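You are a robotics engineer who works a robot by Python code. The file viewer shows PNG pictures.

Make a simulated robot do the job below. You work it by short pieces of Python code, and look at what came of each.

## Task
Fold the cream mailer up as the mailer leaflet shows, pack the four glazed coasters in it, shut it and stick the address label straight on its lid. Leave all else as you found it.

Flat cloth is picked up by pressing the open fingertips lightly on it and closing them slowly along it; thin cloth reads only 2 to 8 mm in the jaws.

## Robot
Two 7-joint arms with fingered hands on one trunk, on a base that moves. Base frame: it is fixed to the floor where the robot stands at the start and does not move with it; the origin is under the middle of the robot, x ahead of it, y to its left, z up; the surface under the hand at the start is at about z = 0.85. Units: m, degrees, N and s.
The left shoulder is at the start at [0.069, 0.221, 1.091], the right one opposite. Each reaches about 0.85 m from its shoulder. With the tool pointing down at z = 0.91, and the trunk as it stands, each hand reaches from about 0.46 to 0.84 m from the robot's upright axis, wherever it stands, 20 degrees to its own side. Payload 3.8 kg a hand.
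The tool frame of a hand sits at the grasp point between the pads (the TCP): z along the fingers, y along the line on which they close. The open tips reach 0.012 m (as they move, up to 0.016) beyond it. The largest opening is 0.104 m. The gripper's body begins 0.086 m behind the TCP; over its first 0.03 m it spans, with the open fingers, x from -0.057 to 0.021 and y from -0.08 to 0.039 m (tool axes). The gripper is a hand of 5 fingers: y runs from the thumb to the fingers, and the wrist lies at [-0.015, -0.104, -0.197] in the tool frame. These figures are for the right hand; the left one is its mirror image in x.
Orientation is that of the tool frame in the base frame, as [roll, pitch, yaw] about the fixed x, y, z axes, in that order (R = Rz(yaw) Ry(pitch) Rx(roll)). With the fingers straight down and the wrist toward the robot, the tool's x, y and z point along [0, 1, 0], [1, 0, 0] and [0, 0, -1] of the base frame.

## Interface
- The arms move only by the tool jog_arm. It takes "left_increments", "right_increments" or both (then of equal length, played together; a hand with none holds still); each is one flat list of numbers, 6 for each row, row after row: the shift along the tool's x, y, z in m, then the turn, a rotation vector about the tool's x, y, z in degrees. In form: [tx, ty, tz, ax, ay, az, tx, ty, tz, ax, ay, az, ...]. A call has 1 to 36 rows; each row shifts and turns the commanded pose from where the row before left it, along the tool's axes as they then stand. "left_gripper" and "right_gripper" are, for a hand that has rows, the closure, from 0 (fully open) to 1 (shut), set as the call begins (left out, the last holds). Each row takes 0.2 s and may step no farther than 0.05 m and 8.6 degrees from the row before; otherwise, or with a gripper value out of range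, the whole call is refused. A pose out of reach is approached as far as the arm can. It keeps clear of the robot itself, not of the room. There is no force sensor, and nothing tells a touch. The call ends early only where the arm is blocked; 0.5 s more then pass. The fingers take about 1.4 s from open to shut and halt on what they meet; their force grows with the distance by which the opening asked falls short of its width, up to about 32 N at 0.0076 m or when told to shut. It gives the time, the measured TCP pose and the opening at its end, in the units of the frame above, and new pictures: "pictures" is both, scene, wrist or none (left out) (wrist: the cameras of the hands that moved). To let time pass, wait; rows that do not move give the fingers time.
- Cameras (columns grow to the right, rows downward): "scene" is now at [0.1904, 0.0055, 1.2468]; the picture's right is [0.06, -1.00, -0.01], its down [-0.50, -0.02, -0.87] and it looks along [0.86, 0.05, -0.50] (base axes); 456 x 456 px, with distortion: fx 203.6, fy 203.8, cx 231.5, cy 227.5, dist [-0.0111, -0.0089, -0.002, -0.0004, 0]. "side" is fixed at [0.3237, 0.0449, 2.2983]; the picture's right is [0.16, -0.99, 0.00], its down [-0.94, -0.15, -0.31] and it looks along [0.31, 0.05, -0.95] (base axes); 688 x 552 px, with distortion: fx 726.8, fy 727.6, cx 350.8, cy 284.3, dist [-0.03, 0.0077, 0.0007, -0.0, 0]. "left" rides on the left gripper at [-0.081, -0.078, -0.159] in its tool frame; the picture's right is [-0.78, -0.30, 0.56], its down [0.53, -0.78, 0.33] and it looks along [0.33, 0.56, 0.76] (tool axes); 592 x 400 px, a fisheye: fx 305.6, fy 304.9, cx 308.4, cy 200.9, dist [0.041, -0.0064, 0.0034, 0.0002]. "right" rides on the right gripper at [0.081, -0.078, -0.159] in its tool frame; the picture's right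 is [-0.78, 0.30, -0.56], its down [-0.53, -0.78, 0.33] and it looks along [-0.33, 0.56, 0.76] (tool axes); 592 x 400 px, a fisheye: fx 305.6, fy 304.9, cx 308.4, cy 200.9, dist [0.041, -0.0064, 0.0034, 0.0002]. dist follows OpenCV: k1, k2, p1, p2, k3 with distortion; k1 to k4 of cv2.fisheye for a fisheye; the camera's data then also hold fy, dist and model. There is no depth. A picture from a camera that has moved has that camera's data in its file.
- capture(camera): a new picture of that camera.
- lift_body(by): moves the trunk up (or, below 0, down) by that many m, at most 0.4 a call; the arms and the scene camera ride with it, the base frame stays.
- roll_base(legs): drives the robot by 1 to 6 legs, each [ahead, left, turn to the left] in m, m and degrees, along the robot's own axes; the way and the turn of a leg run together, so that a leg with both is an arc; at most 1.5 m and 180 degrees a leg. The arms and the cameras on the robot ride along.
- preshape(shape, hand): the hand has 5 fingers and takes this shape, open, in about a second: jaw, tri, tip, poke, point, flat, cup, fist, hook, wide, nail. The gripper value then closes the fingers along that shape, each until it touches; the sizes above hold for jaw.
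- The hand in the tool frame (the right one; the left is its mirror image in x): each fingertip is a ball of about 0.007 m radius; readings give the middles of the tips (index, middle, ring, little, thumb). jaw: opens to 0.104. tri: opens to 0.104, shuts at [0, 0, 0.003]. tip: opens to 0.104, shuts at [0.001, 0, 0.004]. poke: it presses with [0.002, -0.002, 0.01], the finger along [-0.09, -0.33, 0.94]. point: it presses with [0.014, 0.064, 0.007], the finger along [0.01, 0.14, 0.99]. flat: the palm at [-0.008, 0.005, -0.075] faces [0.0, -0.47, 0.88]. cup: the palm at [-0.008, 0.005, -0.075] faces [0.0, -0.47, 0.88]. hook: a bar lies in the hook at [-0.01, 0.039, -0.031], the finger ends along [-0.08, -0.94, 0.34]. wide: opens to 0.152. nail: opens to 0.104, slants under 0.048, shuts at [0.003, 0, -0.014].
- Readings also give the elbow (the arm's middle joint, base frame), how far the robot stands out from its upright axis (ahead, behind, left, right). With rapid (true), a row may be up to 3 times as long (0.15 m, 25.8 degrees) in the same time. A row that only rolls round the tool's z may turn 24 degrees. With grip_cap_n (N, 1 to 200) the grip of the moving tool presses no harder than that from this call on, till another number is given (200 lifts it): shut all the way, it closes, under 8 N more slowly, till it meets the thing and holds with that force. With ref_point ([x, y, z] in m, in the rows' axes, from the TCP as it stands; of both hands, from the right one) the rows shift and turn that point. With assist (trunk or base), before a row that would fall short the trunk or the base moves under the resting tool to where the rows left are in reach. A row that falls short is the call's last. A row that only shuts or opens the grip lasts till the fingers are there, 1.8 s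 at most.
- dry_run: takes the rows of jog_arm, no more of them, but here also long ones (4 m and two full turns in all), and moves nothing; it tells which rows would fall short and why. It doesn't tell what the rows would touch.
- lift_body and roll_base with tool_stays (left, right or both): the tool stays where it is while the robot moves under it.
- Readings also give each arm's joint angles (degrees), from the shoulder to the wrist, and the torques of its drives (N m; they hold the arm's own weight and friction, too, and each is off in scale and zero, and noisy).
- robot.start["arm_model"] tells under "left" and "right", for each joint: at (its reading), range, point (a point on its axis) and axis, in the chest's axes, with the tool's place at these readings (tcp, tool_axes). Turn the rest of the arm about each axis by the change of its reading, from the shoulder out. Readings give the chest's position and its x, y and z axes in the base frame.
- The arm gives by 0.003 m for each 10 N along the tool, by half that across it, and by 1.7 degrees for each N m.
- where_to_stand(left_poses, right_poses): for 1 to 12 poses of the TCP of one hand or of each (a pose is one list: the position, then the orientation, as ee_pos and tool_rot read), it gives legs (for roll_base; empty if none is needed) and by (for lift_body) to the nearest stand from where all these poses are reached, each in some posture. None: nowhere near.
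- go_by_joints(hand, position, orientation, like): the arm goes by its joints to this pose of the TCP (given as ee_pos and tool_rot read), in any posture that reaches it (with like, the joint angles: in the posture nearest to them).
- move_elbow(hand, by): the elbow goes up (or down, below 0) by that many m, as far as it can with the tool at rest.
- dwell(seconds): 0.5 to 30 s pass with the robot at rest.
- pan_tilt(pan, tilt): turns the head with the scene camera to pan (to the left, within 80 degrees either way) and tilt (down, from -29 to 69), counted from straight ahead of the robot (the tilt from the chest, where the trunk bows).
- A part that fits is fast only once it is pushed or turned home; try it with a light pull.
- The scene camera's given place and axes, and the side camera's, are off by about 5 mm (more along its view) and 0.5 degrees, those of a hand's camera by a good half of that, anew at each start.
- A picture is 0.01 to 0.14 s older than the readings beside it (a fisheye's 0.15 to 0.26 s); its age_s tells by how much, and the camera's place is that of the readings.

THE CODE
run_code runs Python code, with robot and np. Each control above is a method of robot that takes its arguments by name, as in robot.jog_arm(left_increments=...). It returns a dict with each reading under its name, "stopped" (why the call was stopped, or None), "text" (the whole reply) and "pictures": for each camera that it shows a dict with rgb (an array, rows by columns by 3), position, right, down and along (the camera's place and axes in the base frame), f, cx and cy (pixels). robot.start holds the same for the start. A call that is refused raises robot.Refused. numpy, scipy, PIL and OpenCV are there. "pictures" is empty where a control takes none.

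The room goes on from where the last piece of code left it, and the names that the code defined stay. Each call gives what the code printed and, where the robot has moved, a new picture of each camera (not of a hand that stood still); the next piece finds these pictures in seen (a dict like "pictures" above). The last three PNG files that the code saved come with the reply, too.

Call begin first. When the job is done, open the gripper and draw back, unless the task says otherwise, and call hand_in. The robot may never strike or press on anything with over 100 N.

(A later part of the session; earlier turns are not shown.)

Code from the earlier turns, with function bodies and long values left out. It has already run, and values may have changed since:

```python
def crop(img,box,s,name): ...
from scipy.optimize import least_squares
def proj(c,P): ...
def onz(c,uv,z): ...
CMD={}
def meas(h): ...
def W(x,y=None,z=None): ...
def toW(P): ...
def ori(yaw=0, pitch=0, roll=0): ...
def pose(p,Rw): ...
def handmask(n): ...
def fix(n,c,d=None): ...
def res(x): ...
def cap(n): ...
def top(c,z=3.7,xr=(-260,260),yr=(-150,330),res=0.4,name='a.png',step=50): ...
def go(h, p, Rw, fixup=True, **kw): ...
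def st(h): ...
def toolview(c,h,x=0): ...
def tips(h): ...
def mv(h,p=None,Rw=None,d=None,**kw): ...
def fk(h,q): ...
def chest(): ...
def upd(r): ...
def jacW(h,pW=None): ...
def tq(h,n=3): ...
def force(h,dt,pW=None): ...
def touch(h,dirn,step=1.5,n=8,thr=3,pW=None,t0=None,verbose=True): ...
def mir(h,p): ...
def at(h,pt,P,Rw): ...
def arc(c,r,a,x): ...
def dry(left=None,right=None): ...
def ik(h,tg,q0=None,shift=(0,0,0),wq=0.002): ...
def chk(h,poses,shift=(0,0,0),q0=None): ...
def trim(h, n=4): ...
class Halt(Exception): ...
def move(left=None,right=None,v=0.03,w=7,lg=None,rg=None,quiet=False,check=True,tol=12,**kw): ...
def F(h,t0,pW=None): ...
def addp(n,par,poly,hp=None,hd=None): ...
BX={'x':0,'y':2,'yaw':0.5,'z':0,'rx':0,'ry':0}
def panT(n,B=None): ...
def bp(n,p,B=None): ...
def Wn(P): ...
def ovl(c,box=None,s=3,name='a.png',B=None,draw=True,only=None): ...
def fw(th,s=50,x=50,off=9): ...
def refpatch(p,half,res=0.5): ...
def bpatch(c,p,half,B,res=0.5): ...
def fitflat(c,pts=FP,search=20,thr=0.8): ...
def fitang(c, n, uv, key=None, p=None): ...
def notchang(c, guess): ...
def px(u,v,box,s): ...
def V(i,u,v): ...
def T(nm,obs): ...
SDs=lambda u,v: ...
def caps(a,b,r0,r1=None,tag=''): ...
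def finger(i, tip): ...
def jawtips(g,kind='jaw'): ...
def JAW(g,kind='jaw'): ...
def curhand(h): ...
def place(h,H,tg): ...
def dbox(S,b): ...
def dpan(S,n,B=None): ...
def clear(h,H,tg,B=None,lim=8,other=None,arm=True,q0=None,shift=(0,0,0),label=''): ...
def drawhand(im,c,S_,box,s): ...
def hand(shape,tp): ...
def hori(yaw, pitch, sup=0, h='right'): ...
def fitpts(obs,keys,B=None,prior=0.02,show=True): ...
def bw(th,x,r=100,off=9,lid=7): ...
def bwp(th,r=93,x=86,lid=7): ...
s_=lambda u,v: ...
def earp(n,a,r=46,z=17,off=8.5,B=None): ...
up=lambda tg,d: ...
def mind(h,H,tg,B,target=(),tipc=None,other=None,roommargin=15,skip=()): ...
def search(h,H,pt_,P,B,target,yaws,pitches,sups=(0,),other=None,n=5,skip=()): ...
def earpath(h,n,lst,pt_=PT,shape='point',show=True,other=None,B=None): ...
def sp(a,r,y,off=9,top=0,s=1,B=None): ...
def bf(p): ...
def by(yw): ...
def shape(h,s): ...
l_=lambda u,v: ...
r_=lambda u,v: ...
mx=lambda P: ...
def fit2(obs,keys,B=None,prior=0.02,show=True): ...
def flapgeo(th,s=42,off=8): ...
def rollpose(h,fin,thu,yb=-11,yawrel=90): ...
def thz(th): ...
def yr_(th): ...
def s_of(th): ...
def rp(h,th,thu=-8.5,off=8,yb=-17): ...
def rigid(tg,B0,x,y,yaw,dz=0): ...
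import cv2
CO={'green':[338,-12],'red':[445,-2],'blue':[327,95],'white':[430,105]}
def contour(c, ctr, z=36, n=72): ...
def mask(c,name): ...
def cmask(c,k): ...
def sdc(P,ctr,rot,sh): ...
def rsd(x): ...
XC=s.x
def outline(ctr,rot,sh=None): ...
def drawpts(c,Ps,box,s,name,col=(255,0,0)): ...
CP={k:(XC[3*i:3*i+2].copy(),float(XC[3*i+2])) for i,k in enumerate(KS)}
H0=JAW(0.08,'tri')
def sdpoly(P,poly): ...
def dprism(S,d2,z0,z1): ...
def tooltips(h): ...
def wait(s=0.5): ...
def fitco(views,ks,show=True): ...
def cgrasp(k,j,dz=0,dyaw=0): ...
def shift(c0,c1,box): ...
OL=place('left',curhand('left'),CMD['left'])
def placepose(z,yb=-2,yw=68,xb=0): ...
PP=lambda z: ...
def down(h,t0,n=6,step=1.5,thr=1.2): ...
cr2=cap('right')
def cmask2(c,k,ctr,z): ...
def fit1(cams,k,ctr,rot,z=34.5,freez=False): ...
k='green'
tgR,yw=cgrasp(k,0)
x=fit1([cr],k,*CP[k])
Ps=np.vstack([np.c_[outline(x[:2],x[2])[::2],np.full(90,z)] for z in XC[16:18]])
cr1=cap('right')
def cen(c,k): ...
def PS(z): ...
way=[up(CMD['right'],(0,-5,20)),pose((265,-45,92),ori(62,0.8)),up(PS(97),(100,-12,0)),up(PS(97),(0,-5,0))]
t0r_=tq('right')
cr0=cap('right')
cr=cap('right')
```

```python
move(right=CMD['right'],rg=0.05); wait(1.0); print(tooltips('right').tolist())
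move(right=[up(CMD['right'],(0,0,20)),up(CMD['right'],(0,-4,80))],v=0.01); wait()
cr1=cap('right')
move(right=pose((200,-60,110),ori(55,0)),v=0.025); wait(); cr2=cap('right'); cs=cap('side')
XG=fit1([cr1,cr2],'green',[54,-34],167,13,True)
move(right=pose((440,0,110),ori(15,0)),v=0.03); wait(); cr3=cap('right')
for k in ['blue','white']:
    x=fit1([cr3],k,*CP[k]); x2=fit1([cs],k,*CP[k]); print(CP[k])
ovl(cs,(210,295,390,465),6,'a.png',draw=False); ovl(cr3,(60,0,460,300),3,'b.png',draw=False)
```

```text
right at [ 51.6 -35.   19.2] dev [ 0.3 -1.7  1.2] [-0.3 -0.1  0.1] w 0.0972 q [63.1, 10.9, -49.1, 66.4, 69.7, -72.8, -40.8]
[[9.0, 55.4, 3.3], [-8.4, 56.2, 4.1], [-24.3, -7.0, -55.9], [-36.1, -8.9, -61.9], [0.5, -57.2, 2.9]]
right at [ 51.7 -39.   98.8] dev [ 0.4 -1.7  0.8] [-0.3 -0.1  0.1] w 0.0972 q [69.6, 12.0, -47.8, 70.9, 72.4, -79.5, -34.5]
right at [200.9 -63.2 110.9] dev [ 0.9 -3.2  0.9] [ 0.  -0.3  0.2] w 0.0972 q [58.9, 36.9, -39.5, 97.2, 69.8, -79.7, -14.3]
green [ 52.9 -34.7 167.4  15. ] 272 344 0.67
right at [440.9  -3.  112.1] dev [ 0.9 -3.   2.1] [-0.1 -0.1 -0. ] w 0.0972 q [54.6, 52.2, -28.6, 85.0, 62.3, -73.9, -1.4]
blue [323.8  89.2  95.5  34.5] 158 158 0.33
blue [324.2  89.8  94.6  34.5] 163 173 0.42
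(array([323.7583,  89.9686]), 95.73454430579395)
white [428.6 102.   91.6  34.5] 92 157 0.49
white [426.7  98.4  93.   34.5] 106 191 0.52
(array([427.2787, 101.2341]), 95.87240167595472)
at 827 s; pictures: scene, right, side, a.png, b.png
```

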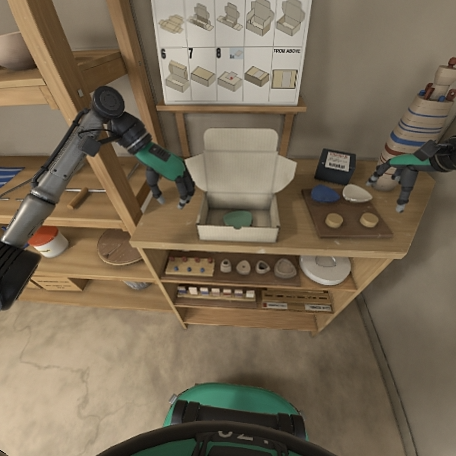

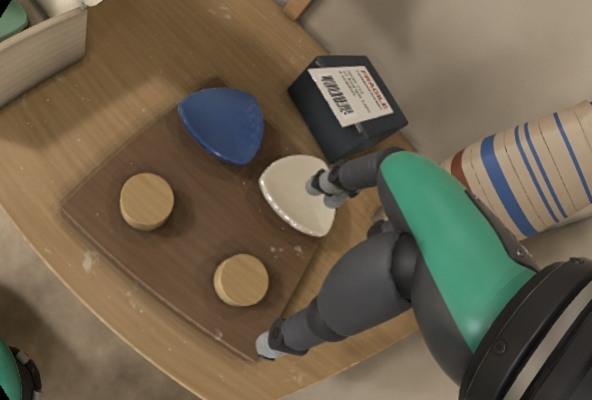

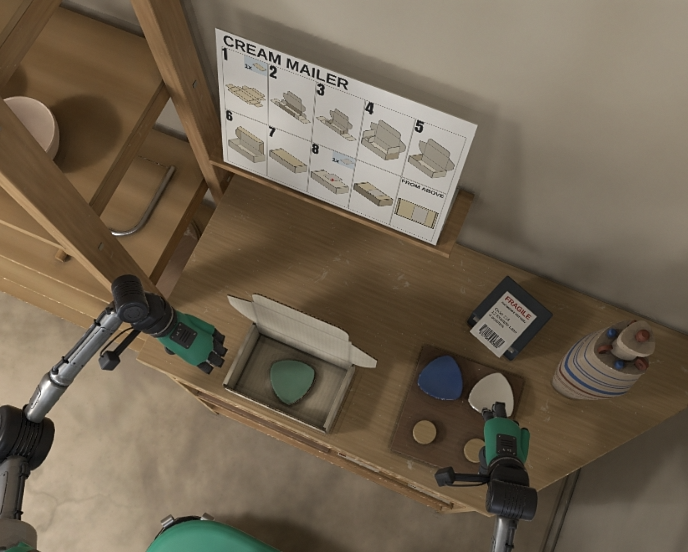

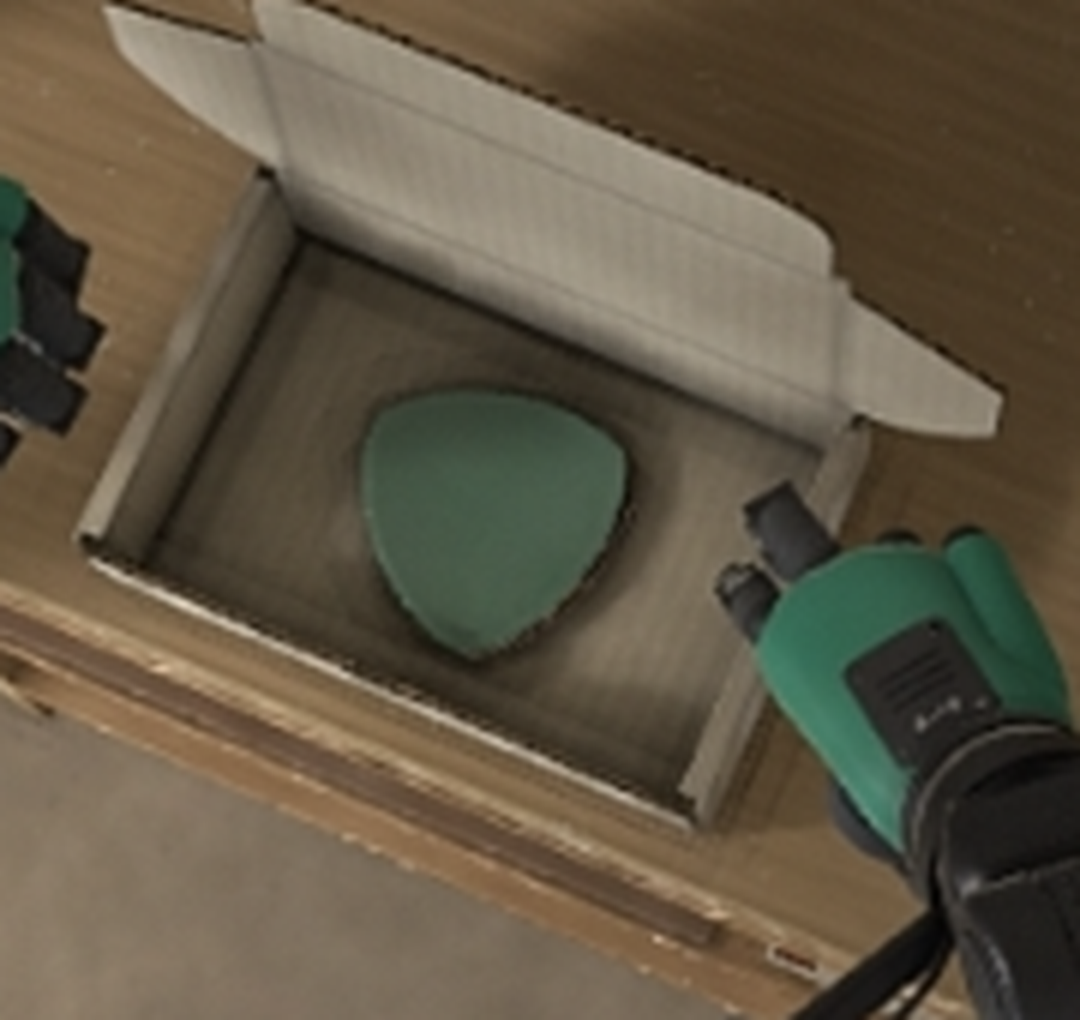

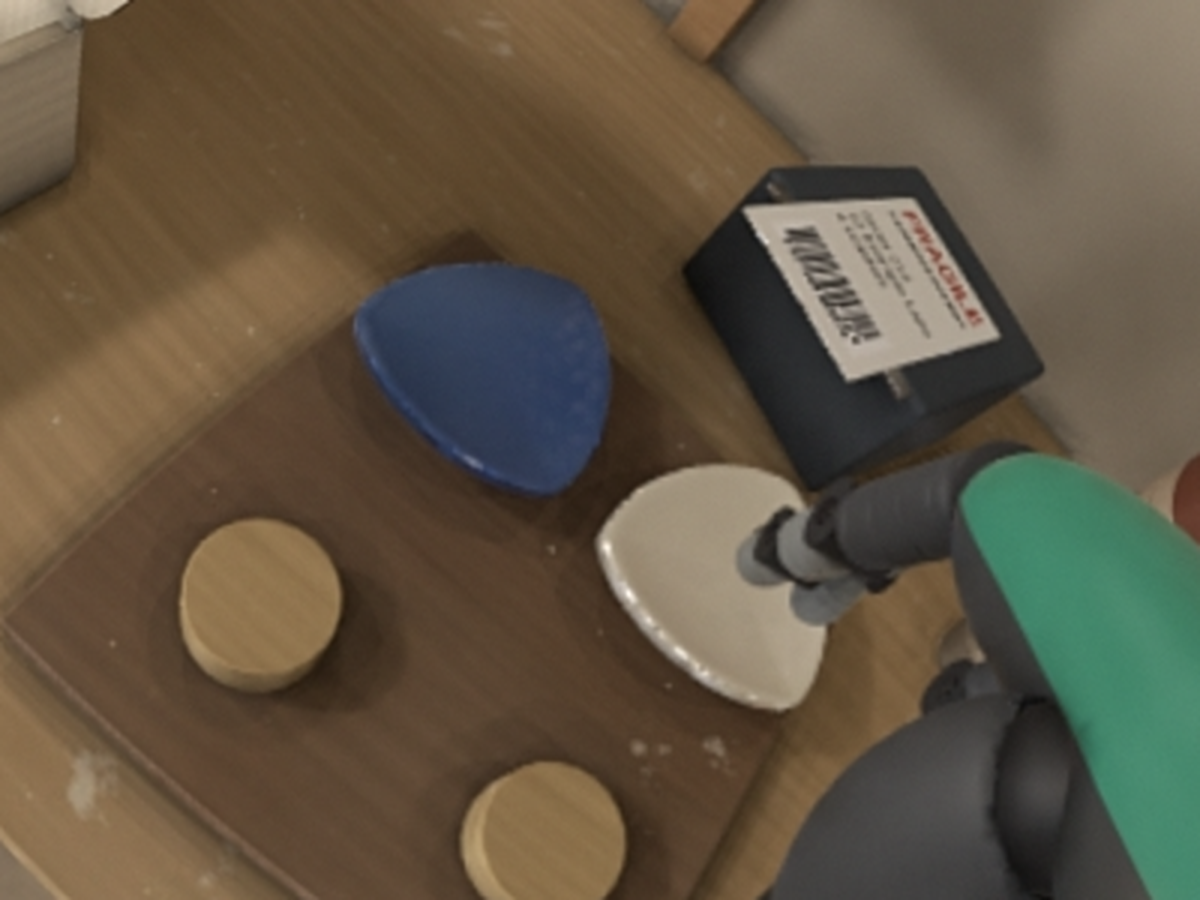

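```python
k='blue'; CP[k]=(np.array([324.0,89.7]),95.4); tgR,yw=cgrasp(k,0)
move(right=[up(tgR,(10,-30,70)),up(tgR,(0,0,45)),up(tgR,(0,0,18))],v=0.02,rg=0.05); trim('right'); wait()
cr=cap('right'); x=fit1([cr],k,*CP[k]); m_=toW(meas('right')[0]); c_=toW(CMD['right'][0]); print(np.round(m_,1),np.round(c_,1))
corr=0.6*((x[:2]-CP[k][0])-(m_-c_)[:2]); print(corr)
assert np.abs(corr).max()<3
move(right=up(CMD['right'],(*corr,0)),v=0.003)
t0r_=tq('right')
move(right=up(CMD['right'],(0,0,-17.7)),v=0.003); print(F('right',t0r_)); print(np.round(tips('right'),1).tolist())
cr0=cap('right')
move(right=CMD['right'],rg=0.3,grip_cap_n=5); wait(1.5); st('right'); print(tooltips('right').tolist())
cr1=cap('right')
move(right=up(CMD['right'],(0,0,6)),v=0.0012); cr2=cap('right'); wait(5); st('right'); print(tooltips('right').tolist())
cr=cap('right'); print([cen(c,k) for c in (cr1,cr2,cr)])
crop(cr0['rgb'],(200,150,400,370),4,'a.png');crop(cr1['rgb'],(200,150,400,370),4,'b.png'); crop(cr['rgb'],(200,150,400,370),4,'c.png')
```

```text
right at [322.6  89.2  56.4] dev [-1.1 -3.5  0.6] [-0.5 -0.1 -0. ] w 0.0972 q [65.6, 28.9, -41.7, 64.9, 42.0, -67.1, 14.3]
right trim [ 0.1 -2.1  1. ] [-0.5 -0.2 -0. ]
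blue [325.7  90.5  95.9  34.5] 125 162 0.26
[324.7  94.   55.1] [323.7  92.7  55.8]
[ 0.4292 -0.2763]
right at [323.9  91.9  55.7] dev [-0.3 -0.5 -0.1] [ 0.1 -0.1 -0.1] w 0.0972 q [65.7, 28.6, -41.5, 64.1, 41.8, -66.2, 13.8]
right at [323.8  93.2  38. ] dev [-0.4  0.8 -0.1] [ 0.1 -0.1 -0. ] w 0.0972 q [64.5, 28.0, -41.8, 62.8, 41.2, -64.1, 13.6]
[ 0.2 -0.8  0.8]
[[309.7, 147.6, 35.6], [326.9, 150.0, 34.8], [348.6, 87.7, 93.8], [360.5, 86.8, 99.8], [328.7, 36.9, 35.1]]
right at [324.1  93.2  37.9] dev [-0.   0.8 -0.2] [ 0.1 -0.1 -0.1] w 0.0866 q [64.5, 28.0, -41.8, 62.8, 41.2, -64.2, 13.6]
right at [324.   93.3  37.8] dev [-0.2  0.9 -0.3] [ 0.1 -0.1 -0.1] w 0.0835 q [64.5, 28.0, -41.8, 62.8, 41.2, -64.1, 13.6]
[[8.6, 49.6, 5.0], [-8.9, 49.1, 4.3], [-24.3, -6.2, -63.4], [-36.9, -6.8, -68.6], [0.1, -48.0, 3.7]]
right at [325.4  92.2  43.5] dev [ 1.3 -0.2 -0.6] [ 0.1 -0.1 -0.1] w 0.0839 q [64.8, 28.3, -41.5, 63.5, 41.4, -65.0, 13.7]
right at [325.4  92.2  43.4] dev [ 1.3 -0.2 -0.7] [ 0.1 -0.1 -0.1] w 0.0834 q [64.8, 28.3, -41.5, 63.5, 41.4, -65.0, 13.7]
[[8.5, 49.3, 4.1], [-9.2, 48.4, 4.6], [-25.0, -4.9, -63.7], [-37.0, -6.0, -69.5], [0.1, -47.3, 2.4]]
[array([9954. ,   71.3,   53.8]), array([9803.7,   71.7,   54. ]), array([9886.8,   71.5,   54.1])]
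at 846 s; pictures: scene, right, side, a.png, b.png, c.png
```

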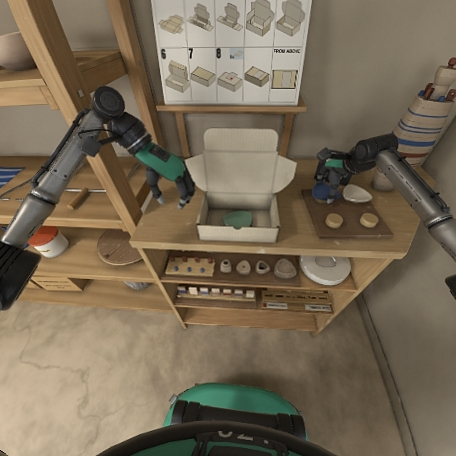

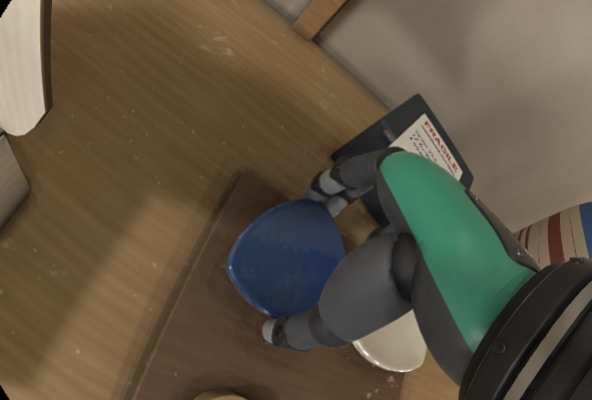

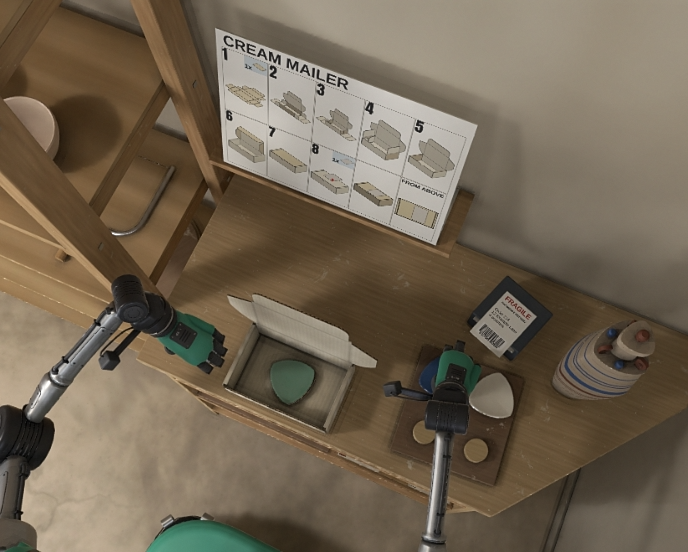

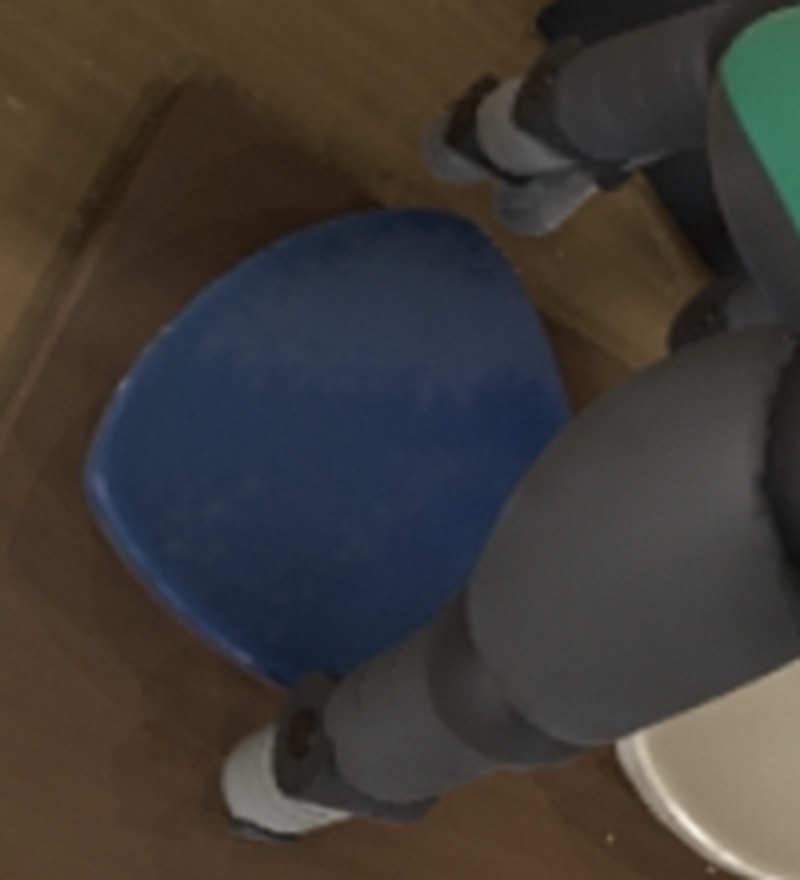

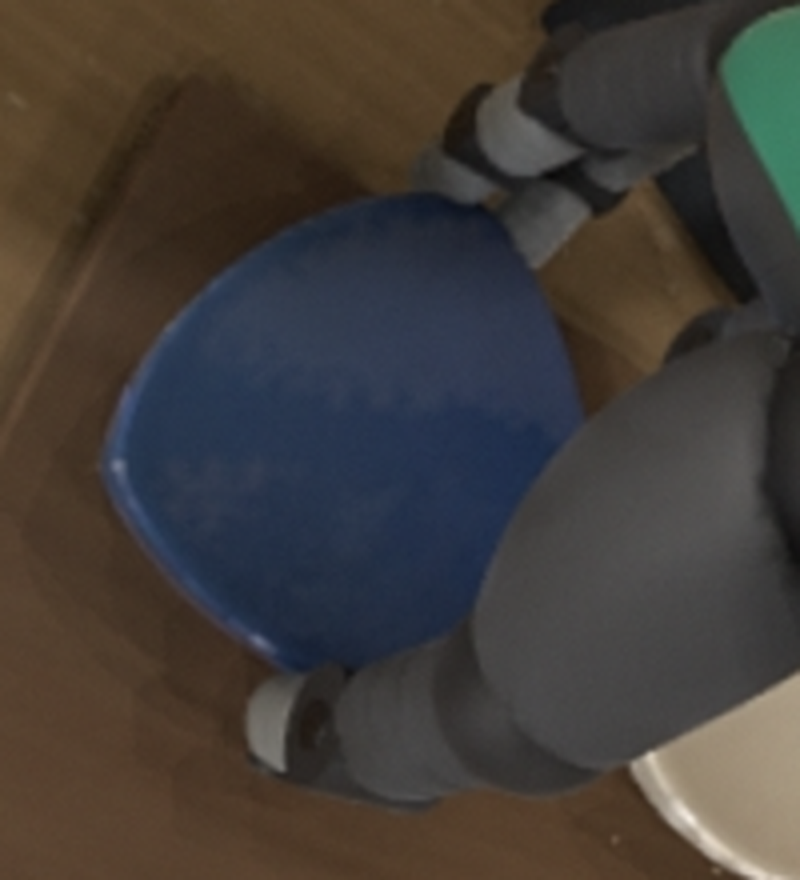

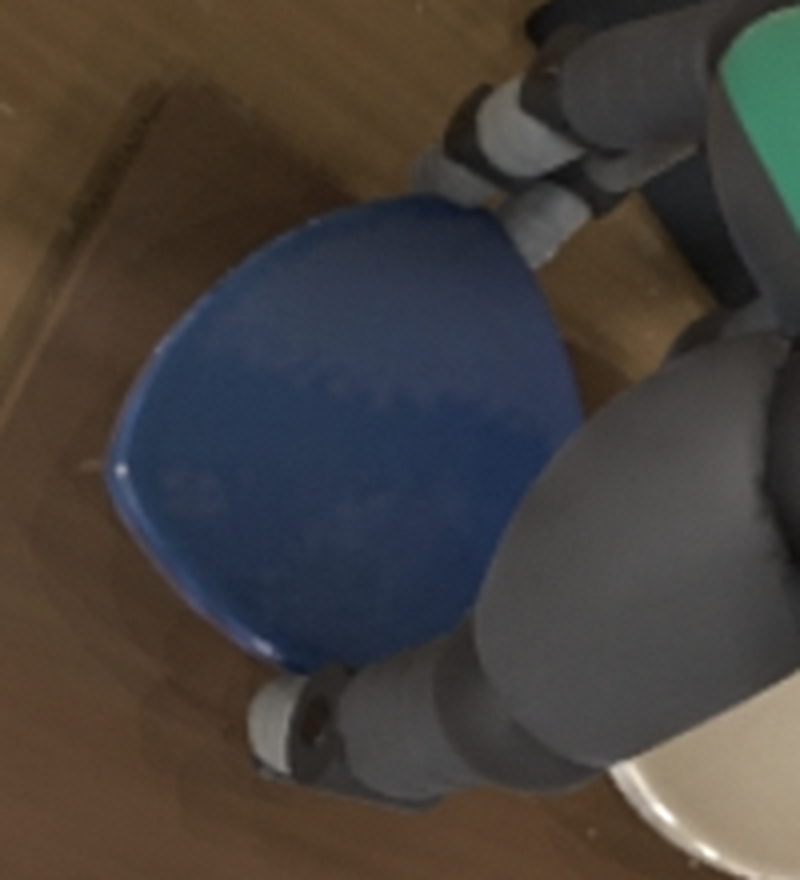

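```python
Hc=curhand('right')
def PS(z): return pose((51.3,-33.6,z),ori(77.3,0.8))
way=[up(CMD['right'],(0,-5,20)),pose((305,0,70),ori(25,0.8)),pose((265,-45,92),ori(62,0.8)),up(PS(97),(100,-12,0)),up(PS(97),(0,-5,0))]
for w_ in way: clear('right',Hc,w_,BX,other=OL,lim=16)
move(right=way[:3],v=0.012,w=4); move(right=way[3:],v=0.012,w=4); print(cen(cap('right'),k))
move(right=[PS(70),PS(33)],v=0.007); trim('right')
t0r_=tq('right'); cr0=cap('right'); print(cen(cr0,k))
down('right',t0r_,9)
cr=cap('right'); crop(cr0['rgb'],(180,150,400,370),4,'a.png'); crop(cr['rgb'],(180,150,400,370),4,'b.png')
```

```text
r [324, 87, 64] q[65, 30, -41, 67, 42, -68, 15] DISP/m 30; COAST/m 14
 r [305, 0, 70] q[55, 42, -38, 90, 57, -70, 3] COAST/m 20
 r [265, -45, 92] q[55, 39, -32, 88, 76, -82, -34] 
 r [151, -46, 97] q[63, 24, -39, 80, 75, -85, -40] 
 r [51, -39, 97] q[67, 11, -45, 72, 69, -81, -35] lid/palm 16
right at [263.2 -43.6  91.6] dev [-1.8  1.4 -0.4] [ 0.5  0.1 -0.2] w 0.0834 q [57.6, 40.9, -36.6, 88.3, 79.0, -78.8, -33.1]
right at [ 50.4 -38.   95.7] dev [-0.9  0.6 -1.3] [ 0.3 -0.1 -0. ] w 0.0834 q [69.3, 12.4, -48.1, 71.7, 72.0, -78.8, -34.3]
[9784.1   71.2   54. ]
right at [ 52.  -32.3  32.5] dev [ 0.7  1.3 -0.5] [ 0.3  0.  -0. ] w 0.0834 q [65.0, 12.1, -50.6, 67.6, 71.3, -72.5, -39.4]
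right trim [-0.3  1.2  0.1] [ 0.3  0.  -0. ]
[9619.8   71.8   53.9]
[ 50.1 -33.2  30.8] [ 51.3 -33.6  31.5] [ 0.4 -0.2  0.5]
[ 51.2 -34.1  29.8] [ 51.3 -33.6  30. ] [-0.  -0.3 -0. ]
[ 51.6 -33.1  27. ] [ 51.3 -33.6  28.5] [ 0.3  0.  -0.2]
[ 51.4 -33.3  26.6] [ 51.3 -33.6  27. ] [-0.1  0.4  1.2]
[ 51.2 -33.1  26.2] [ 51.3 -33.6  25.5] [0.  0.2 3.3]
at 865 s; pictures: scene, right, side, a.png, b.png
```

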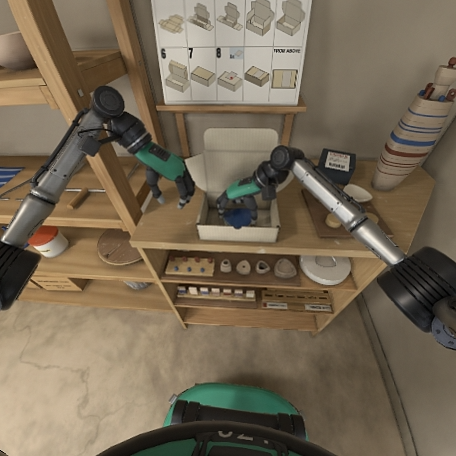

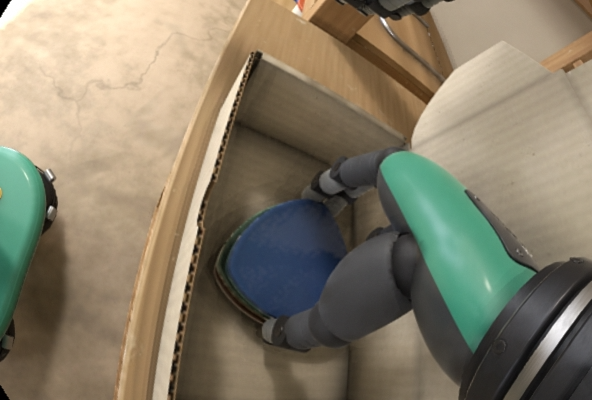

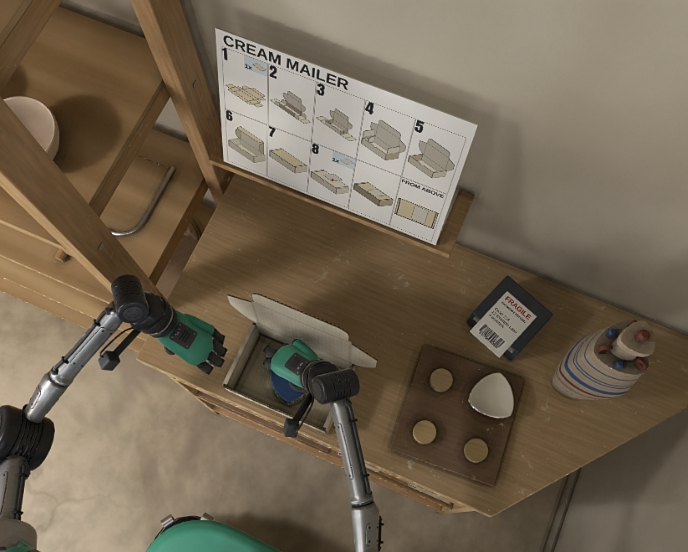

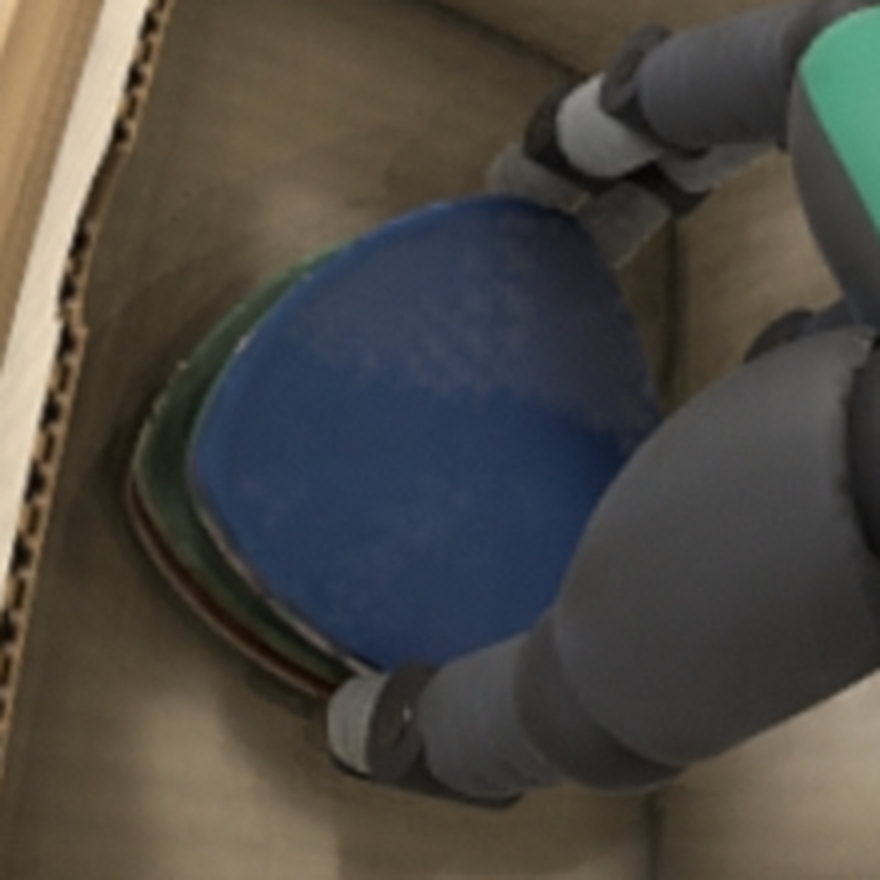

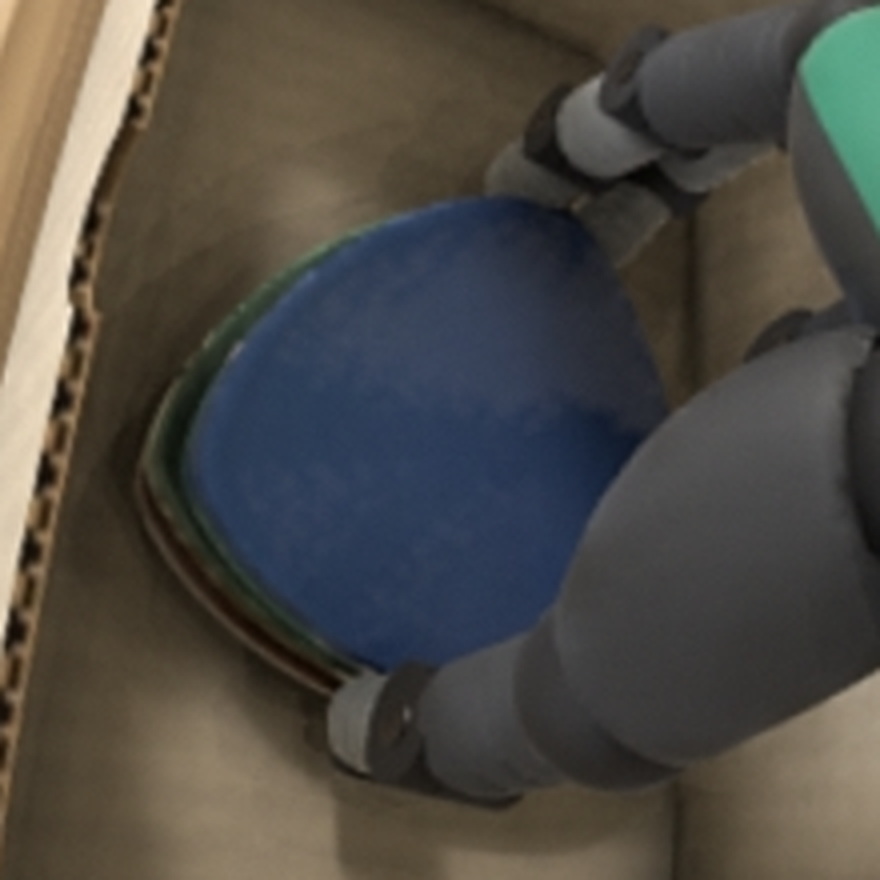

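```python
move(right=up(CMD['right'],(0,0,1)),v=0.002)
move(right=CMD['right'],rg=0.05); wait(1.0)
move(right=[up(CMD['right'],(0,0,20)),up(CMD['right'],(0,-4,75))],v=0.01)
move(right=pose((200,-60,110),ori(55,0)),v=0.025); wait(); cr2=cap('right'); cs=cap('side')
XB=fit1([cr2],'blue',[54,-34],167,21)
move(right=[pose((400,0,130),ori(15,0)),pose((485,55,120),ori(8,0))],v=0.03); wait(); cr4=cap('right')
move(right=pose((400,-10,110),ori(-20,0)),v=0.03); wait(); cr5=cap('right'); cs=cap('side')
o_=fitco([('a',cr4,['white']),('b',cr5,['white'])],['white'])
ovl(cr4,(180,0,400,220),5,'a.png',draw=False); ovl(cr5,(130,0,350,220),5,'b.png',draw=False); ovl(cs,(450,265,570,385),9,'c.png',draw=False)
```

```text
right at [ 51.4 -33.3  25.1] dev [ 0.1  0.3 -1.4] [-0.2  0.  -0.1] w 0.0847 q [64.7, 11.6, -50.7, 66.5, 71.3, -72.3, -39.8]
right at [ 51.  -33.1  24.6] dev [-0.3  0.5 -1.9] [-0.2  0.  -0.1] w 0.0962 q [64.7, 11.6, -50.7, 66.5, 71.3, -72.3, -39.9]
right at [ 51.  -39.3  99.6] dev [-0.3 -1.7 -1.9] [-0.2  0.  -0.1] w 0.0962 q [69.7, 12.4, -48.2, 71.5, 72.6, -79.3, -34.0]
right at [199.8 -61.2 107.6] dev [-0.2 -1.2 -2.4] [-0.1  0.1  0.1] w 0.0971 q [59.4, 37.1, -40.4, 96.6, 70.4, -78.7, -14.4]
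blue [ 50.  -29.6 167.9  21. ] 153 175 0.44
right at [483.4  55.8 119.4] dev [-1.6  0.8 -0.6] [0.2 0.2 0.1] w 0.0971 q [67.3, 44.0, -32.3, 63.5, 57.4, -72.5, -6.3]
right at [401.  -10.8 110.1] dev [ 1.  -0.8  0.1] [ 0.2 -0.2 -0. ] w 0.0971 q [56.7, 48.9, -36.9, 97.0, 37.5, -86.4, 46.4]
white [427.3  99.3  95.3  35.7] 0.47
at 877 s; pictures: scene, right, side, a.png, b.png, c.png
```

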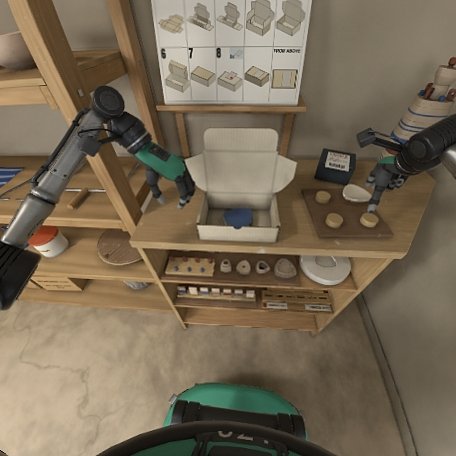

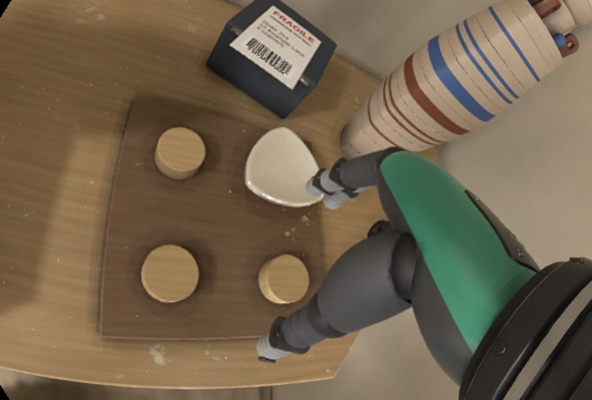

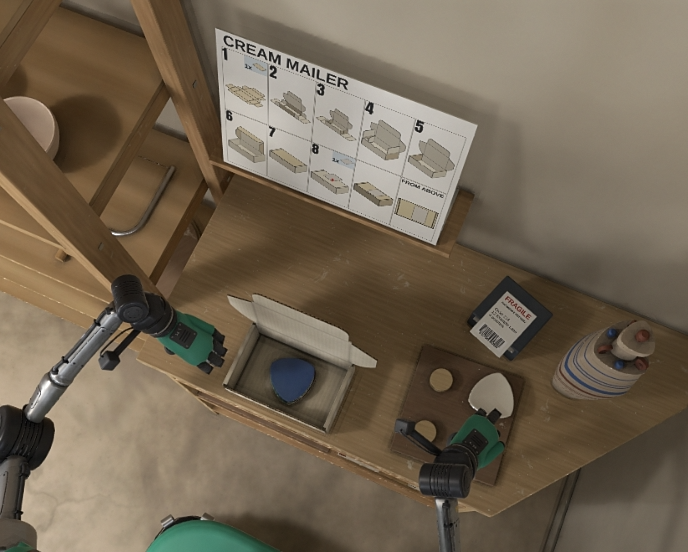

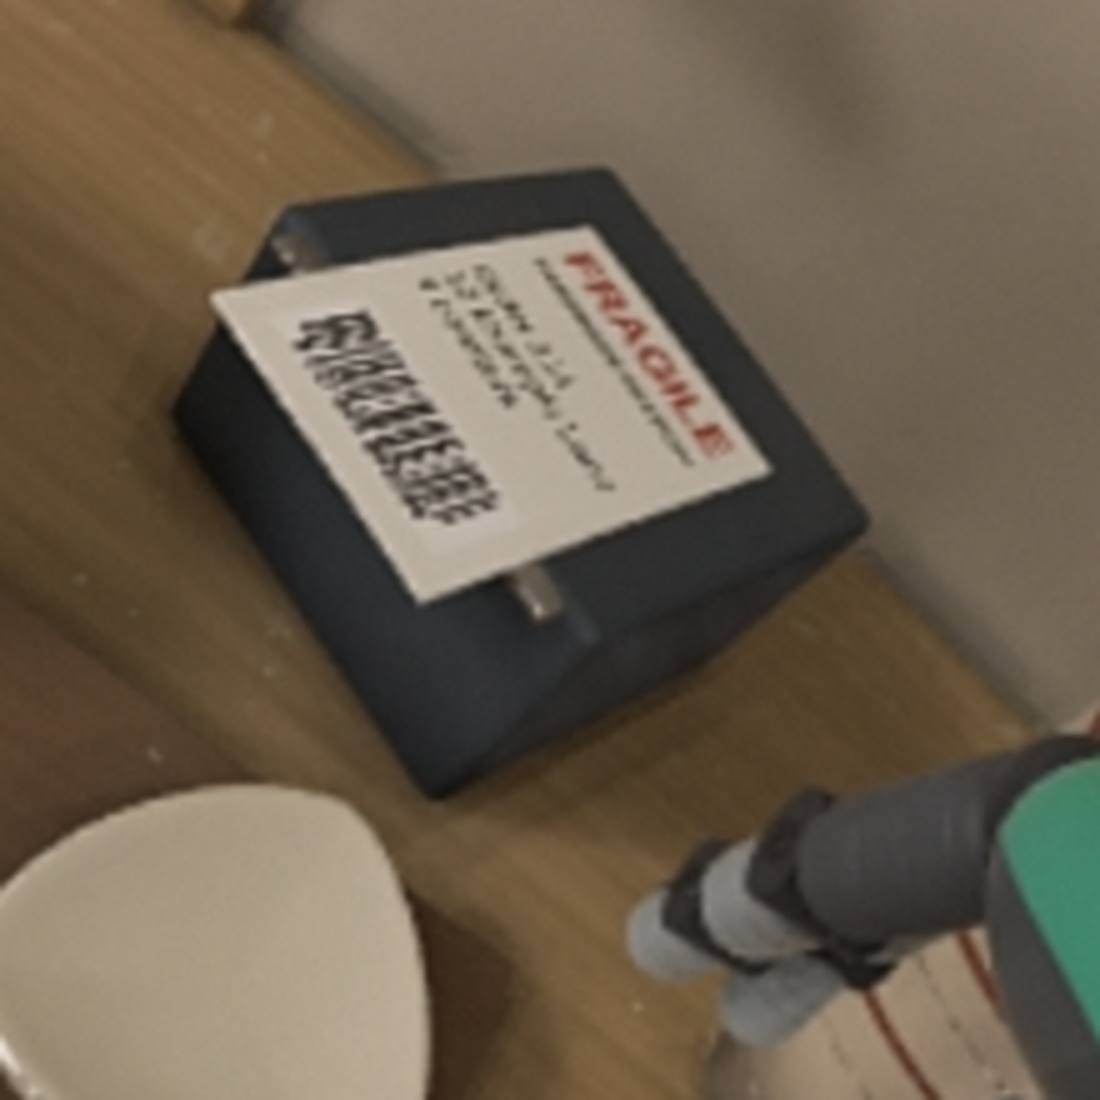

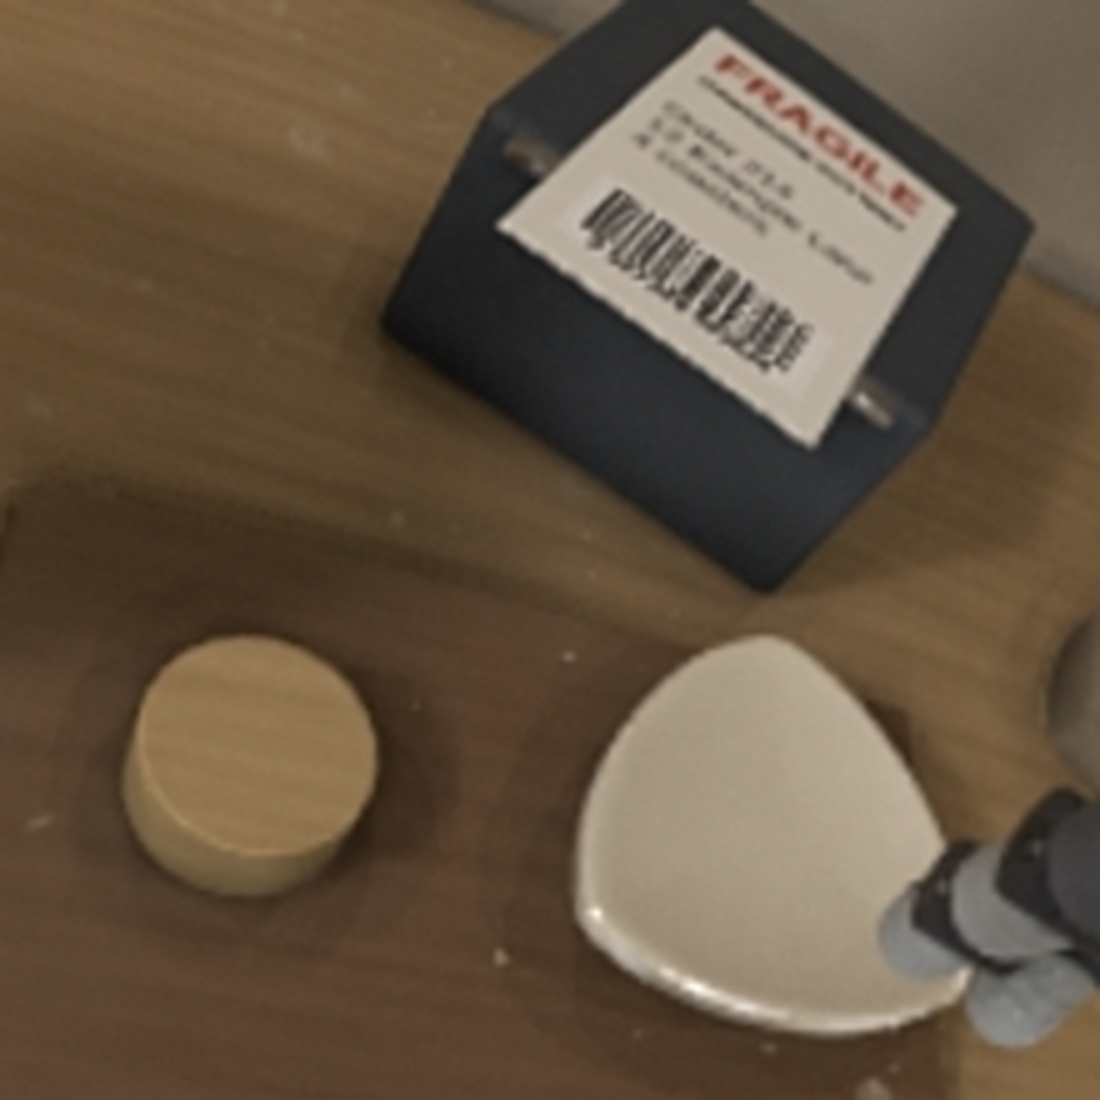

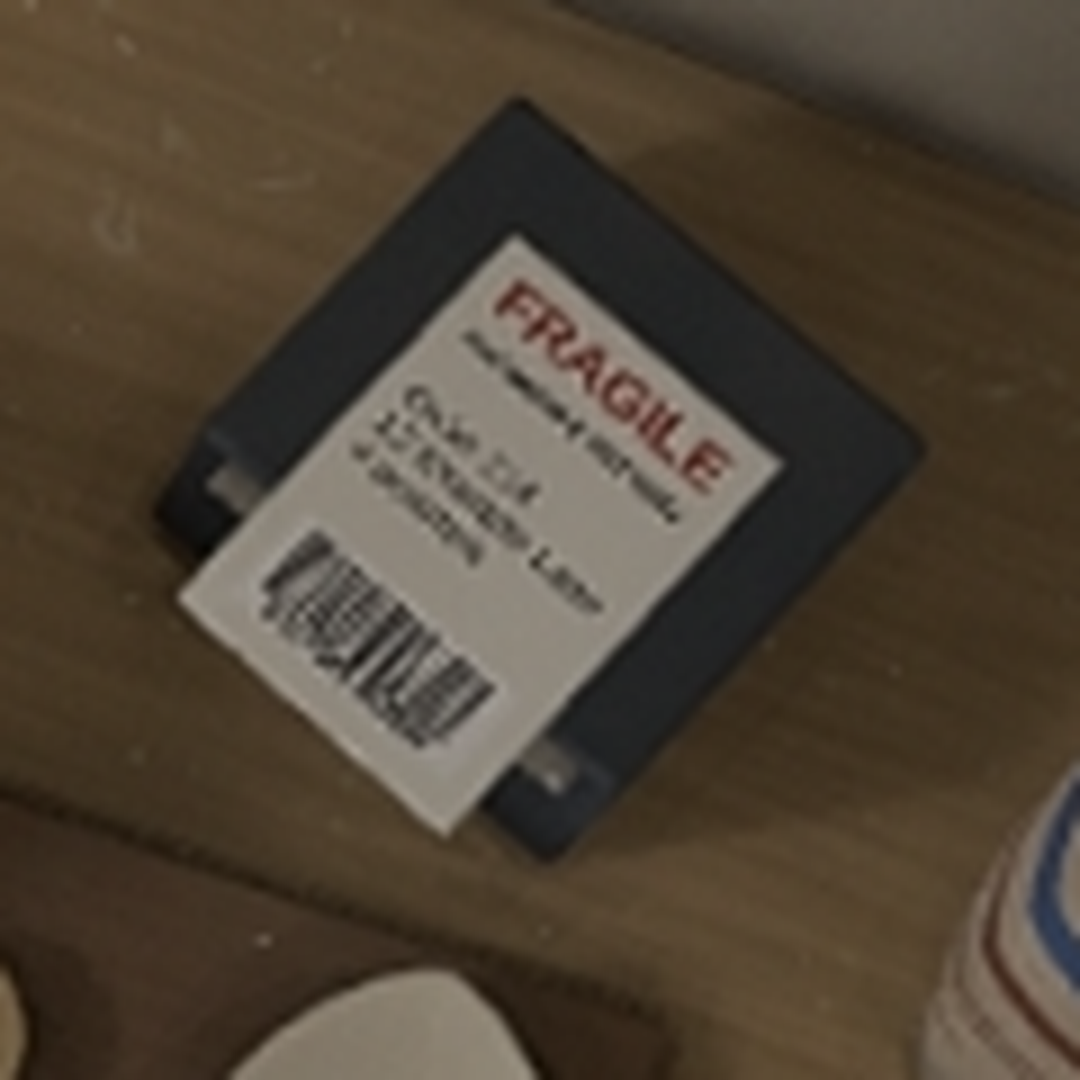

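```python
a=lambda u,v:px(u,v,(180,0,400,220),5); b=lambda u,v:px(u,v,(130,0,350,220),5); c=lambda u,v:px(u,v,(450,265,570,385),9)
def tri3(obs):
    r=least_squares(lambda P:np.concatenate([np.ravel(proj(cc,W(P)))-np.array(uv) for cc,uv in obs]),[400,200,70.]); return r.x,np.round(np.abs(r.fun).max(),1)
LC={}
for nm,pa,pb,pc in [('FL',(211,295),(497,225),(178,598)),('FR',(420,603),(815,449),(446,836)),('BR',(773,470),(957,209),(784,460)),('BL',(590,226),(715,28),(515,234)),
  ('hFRb',(437,800),(768,594),(548,865)),('hFLb',(172,412),(381,322),(152,513)),('hBR',(870,520),(1033,228),(928,450)),('hFRt',(600,643),(925,437),(612,782)),('barR',(548,612),(888,420),(566,785)),('barL',(277,243),(505,152),(208,483))]:
    P,e=tri3([(cr4,a(*pa)),(cr5,b(*pb)),(cs,c(*pc))]); LC[nm]=P; print(nm,np.round(P,1),e)
print(np.linalg.norm(LC['FR']-LC['FL']),np.linalg.norm(LC['BR']-LC['FR']),np.linalg.norm(LC['BL']-LC['FL']),np.degrees(np.arctan2(*(LC['BR']+LC['BL']-LC['FR']-LC['FL'])[1::-1])))
LAB=np.array([LC[n][:2] for n in ('FL','FR','BR','BL')]); zl=np.mean([LC[n][2] for n in ('FL','FR')])
CP['white']=(np.array([427.2,100.3]),95.6)
def cgrasp2(k,dyaw,dz=0):
    ctr,rot=CP[k]; u=lambda t:np.array([np.cos(np.radians(t)),np.sin(np.radians(t))])
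    vc=ctr+41.6*u(rot); yaw=rot-90+dyaw
    return pose(np.r_[vc-38.6*u(rot+dyaw),34.5+3.3+dz],ori(yaw,0.8)),yaw
for dyaw in (0,-10,-20):
  for g_ in (0.07,0.15):
    tg,yw=cgrasp2('white',dyaw); S,tag=place('right',JAW(g_,'tri'),tg)
    d=dprism(S,sdpoly(S[:,:2],LAB),zl-1,zl+1); print(dyaw,g_,tag[d.argmin()],round(d.min(),1),np.round(S[d.argmin()],1))
print(np.round(place('right',JAW(0.07,'tri'),pose((0,0,0),ori(0,0)))[0][:26],1).tolist())
```

```text
FL [334.4 189.2  75.8] 0.4
FR [406.7 163.9  76.8] 0.5
BR [443.  274.3  75.6] 0.3
BL [370.4 297.1  76.3] 0.4
hFRb [437.  190.5   3.2] 0.4
hFLb [325.6 227.1   3.8] 0.4
hBR [470.3 291.1  73.2] 0.7
hFRt [437.3 192.3  71. ] 1.5
barR [425.7 186.8  74. ] 0.5
barL [331.6 216.6  73.2] 0.4
76.60710368406657 116.19592937868538 113.67683335218067 71.68857239352106
0 0.07 i 1.5 [414.6 152.6  76.8   9.5]
0 0.15 i 1.6 [414.6 152.4  76.7   9.5]
-10 0.07 i 3.0 [416.6 153.9  76.8   9.5]
-10 0.15 i 3.1 [416.6 153.7  76.7   9.5]
-20 0.07 i 4.8 [418.8 154.8  76.8   9.5]
-20 0.15 i 4.8 [418.8 154.7  76.7   9.5]
[[-9.0, 25.0, 74.0, 10.0], [-8.8, 28.7, 68.9, 9.9], [-8.6, 32.4, 63.8, 9.9], [-8.3, 36.0, 58.7, 9.8], [-8.1, 39.7, 53.6, 9.7], [-7.9, 43.4, 48.5, 9.6], [-7.7, 47.1, 43.4, 9.6], [-7.5, 50.8, 38.3, 9.5], [-7.5, 50.8, 38.3, 9.5], [-7.2, 52.1, 32.2, 9.2], [-7.0, 53.3, 26.1, 9.0], [-6.8, 54.6, 20.0, 8.8], [-6.6, 55.9, 13.9, 8.5], [-6.6, 55.9, 13.9, 8.5], [-6.4, 55.4, 8.2, 8.2], [-6.2, 54.9, 2.6, 7.8], [-6.0, 54.4, -3.1, 7.5], [9.0, 28.0, 74.0, 10.0], [9.1, 31.9, 69.7, 9.9], [9.3, 35.8, 65.5, 9.9], [9.4, 39.7, 61.2, 9.8], [9.5, 43.5, 57.0, 9.8], [9.6, 47.4, 52.7, 9.7], [9.8, 51.3, 48.5, 9.6], [9.9, 55.2, 44.2, 9.6], [10.0, 59.1, 40.0, 9.5]]
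at 877 s; pictures: none, as the robot has not moved
```

```python
u2=lambda t:np.array([np.cos(np.radians(t)),np.sin(np.radians(t))])
ctr,rot=CP['white']; dirn=rot+60
mt=tooltips('right')[1]; print(mt)
def NP(s,z=34.5): return at('right',mt,np.r_[ctr+(39.4+7.3-s)*u2(dirn),z],ori(10,0.8))
Hc=curhand('right')
for tg in (NP(-7,70),NP(-7),NP(11)):
    S,tag=place('right',Hc,tg); d=dprism(S,sdpoly(S[:,:2],LAB),zl-1,zl+1); dw=dprism(S,sdc(S[:,:2],ctr,rot,XC[12:16]),31,38)
    dp_=min(dprism(S,np.linalg.norm(S[:,:2]-np.array(p),axis=1)-24,0,31).min() for p in [(334,-17),(438,-7),(323,90)])
    print('label',round(d.min()),'white',tag[dw.argmin()],round(dw.min(),1),'ped',round(dp_),end=''); clear('right',Hc,tg,BX,lim=-50)
move(right=[NP(-7,100),NP(-7,55)],v=0.02); trim('right')
move(right=up(CMD['right'],(0,0,-20.5)),v=0.004)
move(right=up(CMD['right'],(*(-18*u2(dirn)),0)),v=0.002)
cr0=cap('right')
move(right=[up(CMD['right'],(*(5*u2(dirn)),0)),up(CMD['right'],(*(5*u2(dirn)),50))],v=0.006)
move(right=pose((470,20,110),ori(10,0)),v=0.03); wait(); cr4=cap('right')
move(right=pose((430,-20,100),ori(-15,0)),v=0.03); wait(); cr5=cap('right')
CO['white']=[437,96]; o_=fitco([('a',cr4,['white']),('b',cr5,['white'])],['white'])
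Ps=np.vstack([np.c_[outline(o_['white'][:2],o_['white'][2])[::2],np.full(90,o_['white'][3]+z)] for z in (-2.5,2.5)])
drawpts(cr4,Ps,(180,40,400,260),4,'a.png',(255,0,0)); drawpts(cr5,Ps,(150,0,370,220),4,'b.png',(255,0,0))
```

```text
[-9.4 55.6  4.3]
label 36 white m 27.6 ped 38 r [379, 66, 74] q[63, 38, -38, 71, 51, -68, 5] 
label 37 white m 6.8 ped 16 r [379, 66, 38] q[60, 37, -39, 69, 50, -64, 5] 
label 38 white m -11.0 ped 3 r [395, 59, 38] q[59, 40, -37, 71, 52, -64, 4] 
right at [381.   65.1  56.3] dev [ 2.3 -1.  -2.2] [0.1 0.1 0.1] w 0.0971 q [61.6, 38.1, -38.6, 70.2, 51.1, -65.9, 4.9]
right trim [ 0.7 -0.8 -0.3] [0.1 0.1 0. ]
right at [378.1  66.3  37.6] dev [-0.6  0.3 -0.4] [0.1 0.1 0.1] w 0.0971 q [60.2, 37.2, -38.8, 69.0, 50.3, -63.8, 4.7]
right at [394.4  58.7  35.9] dev [-0.7  0.1 -2.1] [0.1 0.1 0.1] w 0.0968 q [59.5, 40.2, -39.5, 70.0, 53.0, -62.7, 3.7]
right at [389.5  60.1  87.5] dev [-1.  -0.6 -0.5] [ 0.1  0.1 -0. ] w 0.0968 q [63.8, 40.3, -38.4, 71.9, 53.3, -68.8, 4.8]
right at [469.3  20.3 110. ] dev [-0.7  0.3  0. ] [ 0.1  0.1 -0.1] w 0.0968 q [59.8, 51.0, -32.3, 76.6, 61.4, -71.8, -1.4]
right at [429.9 -19.2  99.7] dev [-0.1  0.8 -0.3] [ 0.2 -0.1 -0.1] w 0.0968 q [52.5, 54.0, -34.0, 97.3, 42.5, -80.1, 39.6]
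white [436.1  96.   95.2  34.9] 1.35
at 892 s; pictures: scene, right, side, a.png, b.png
```

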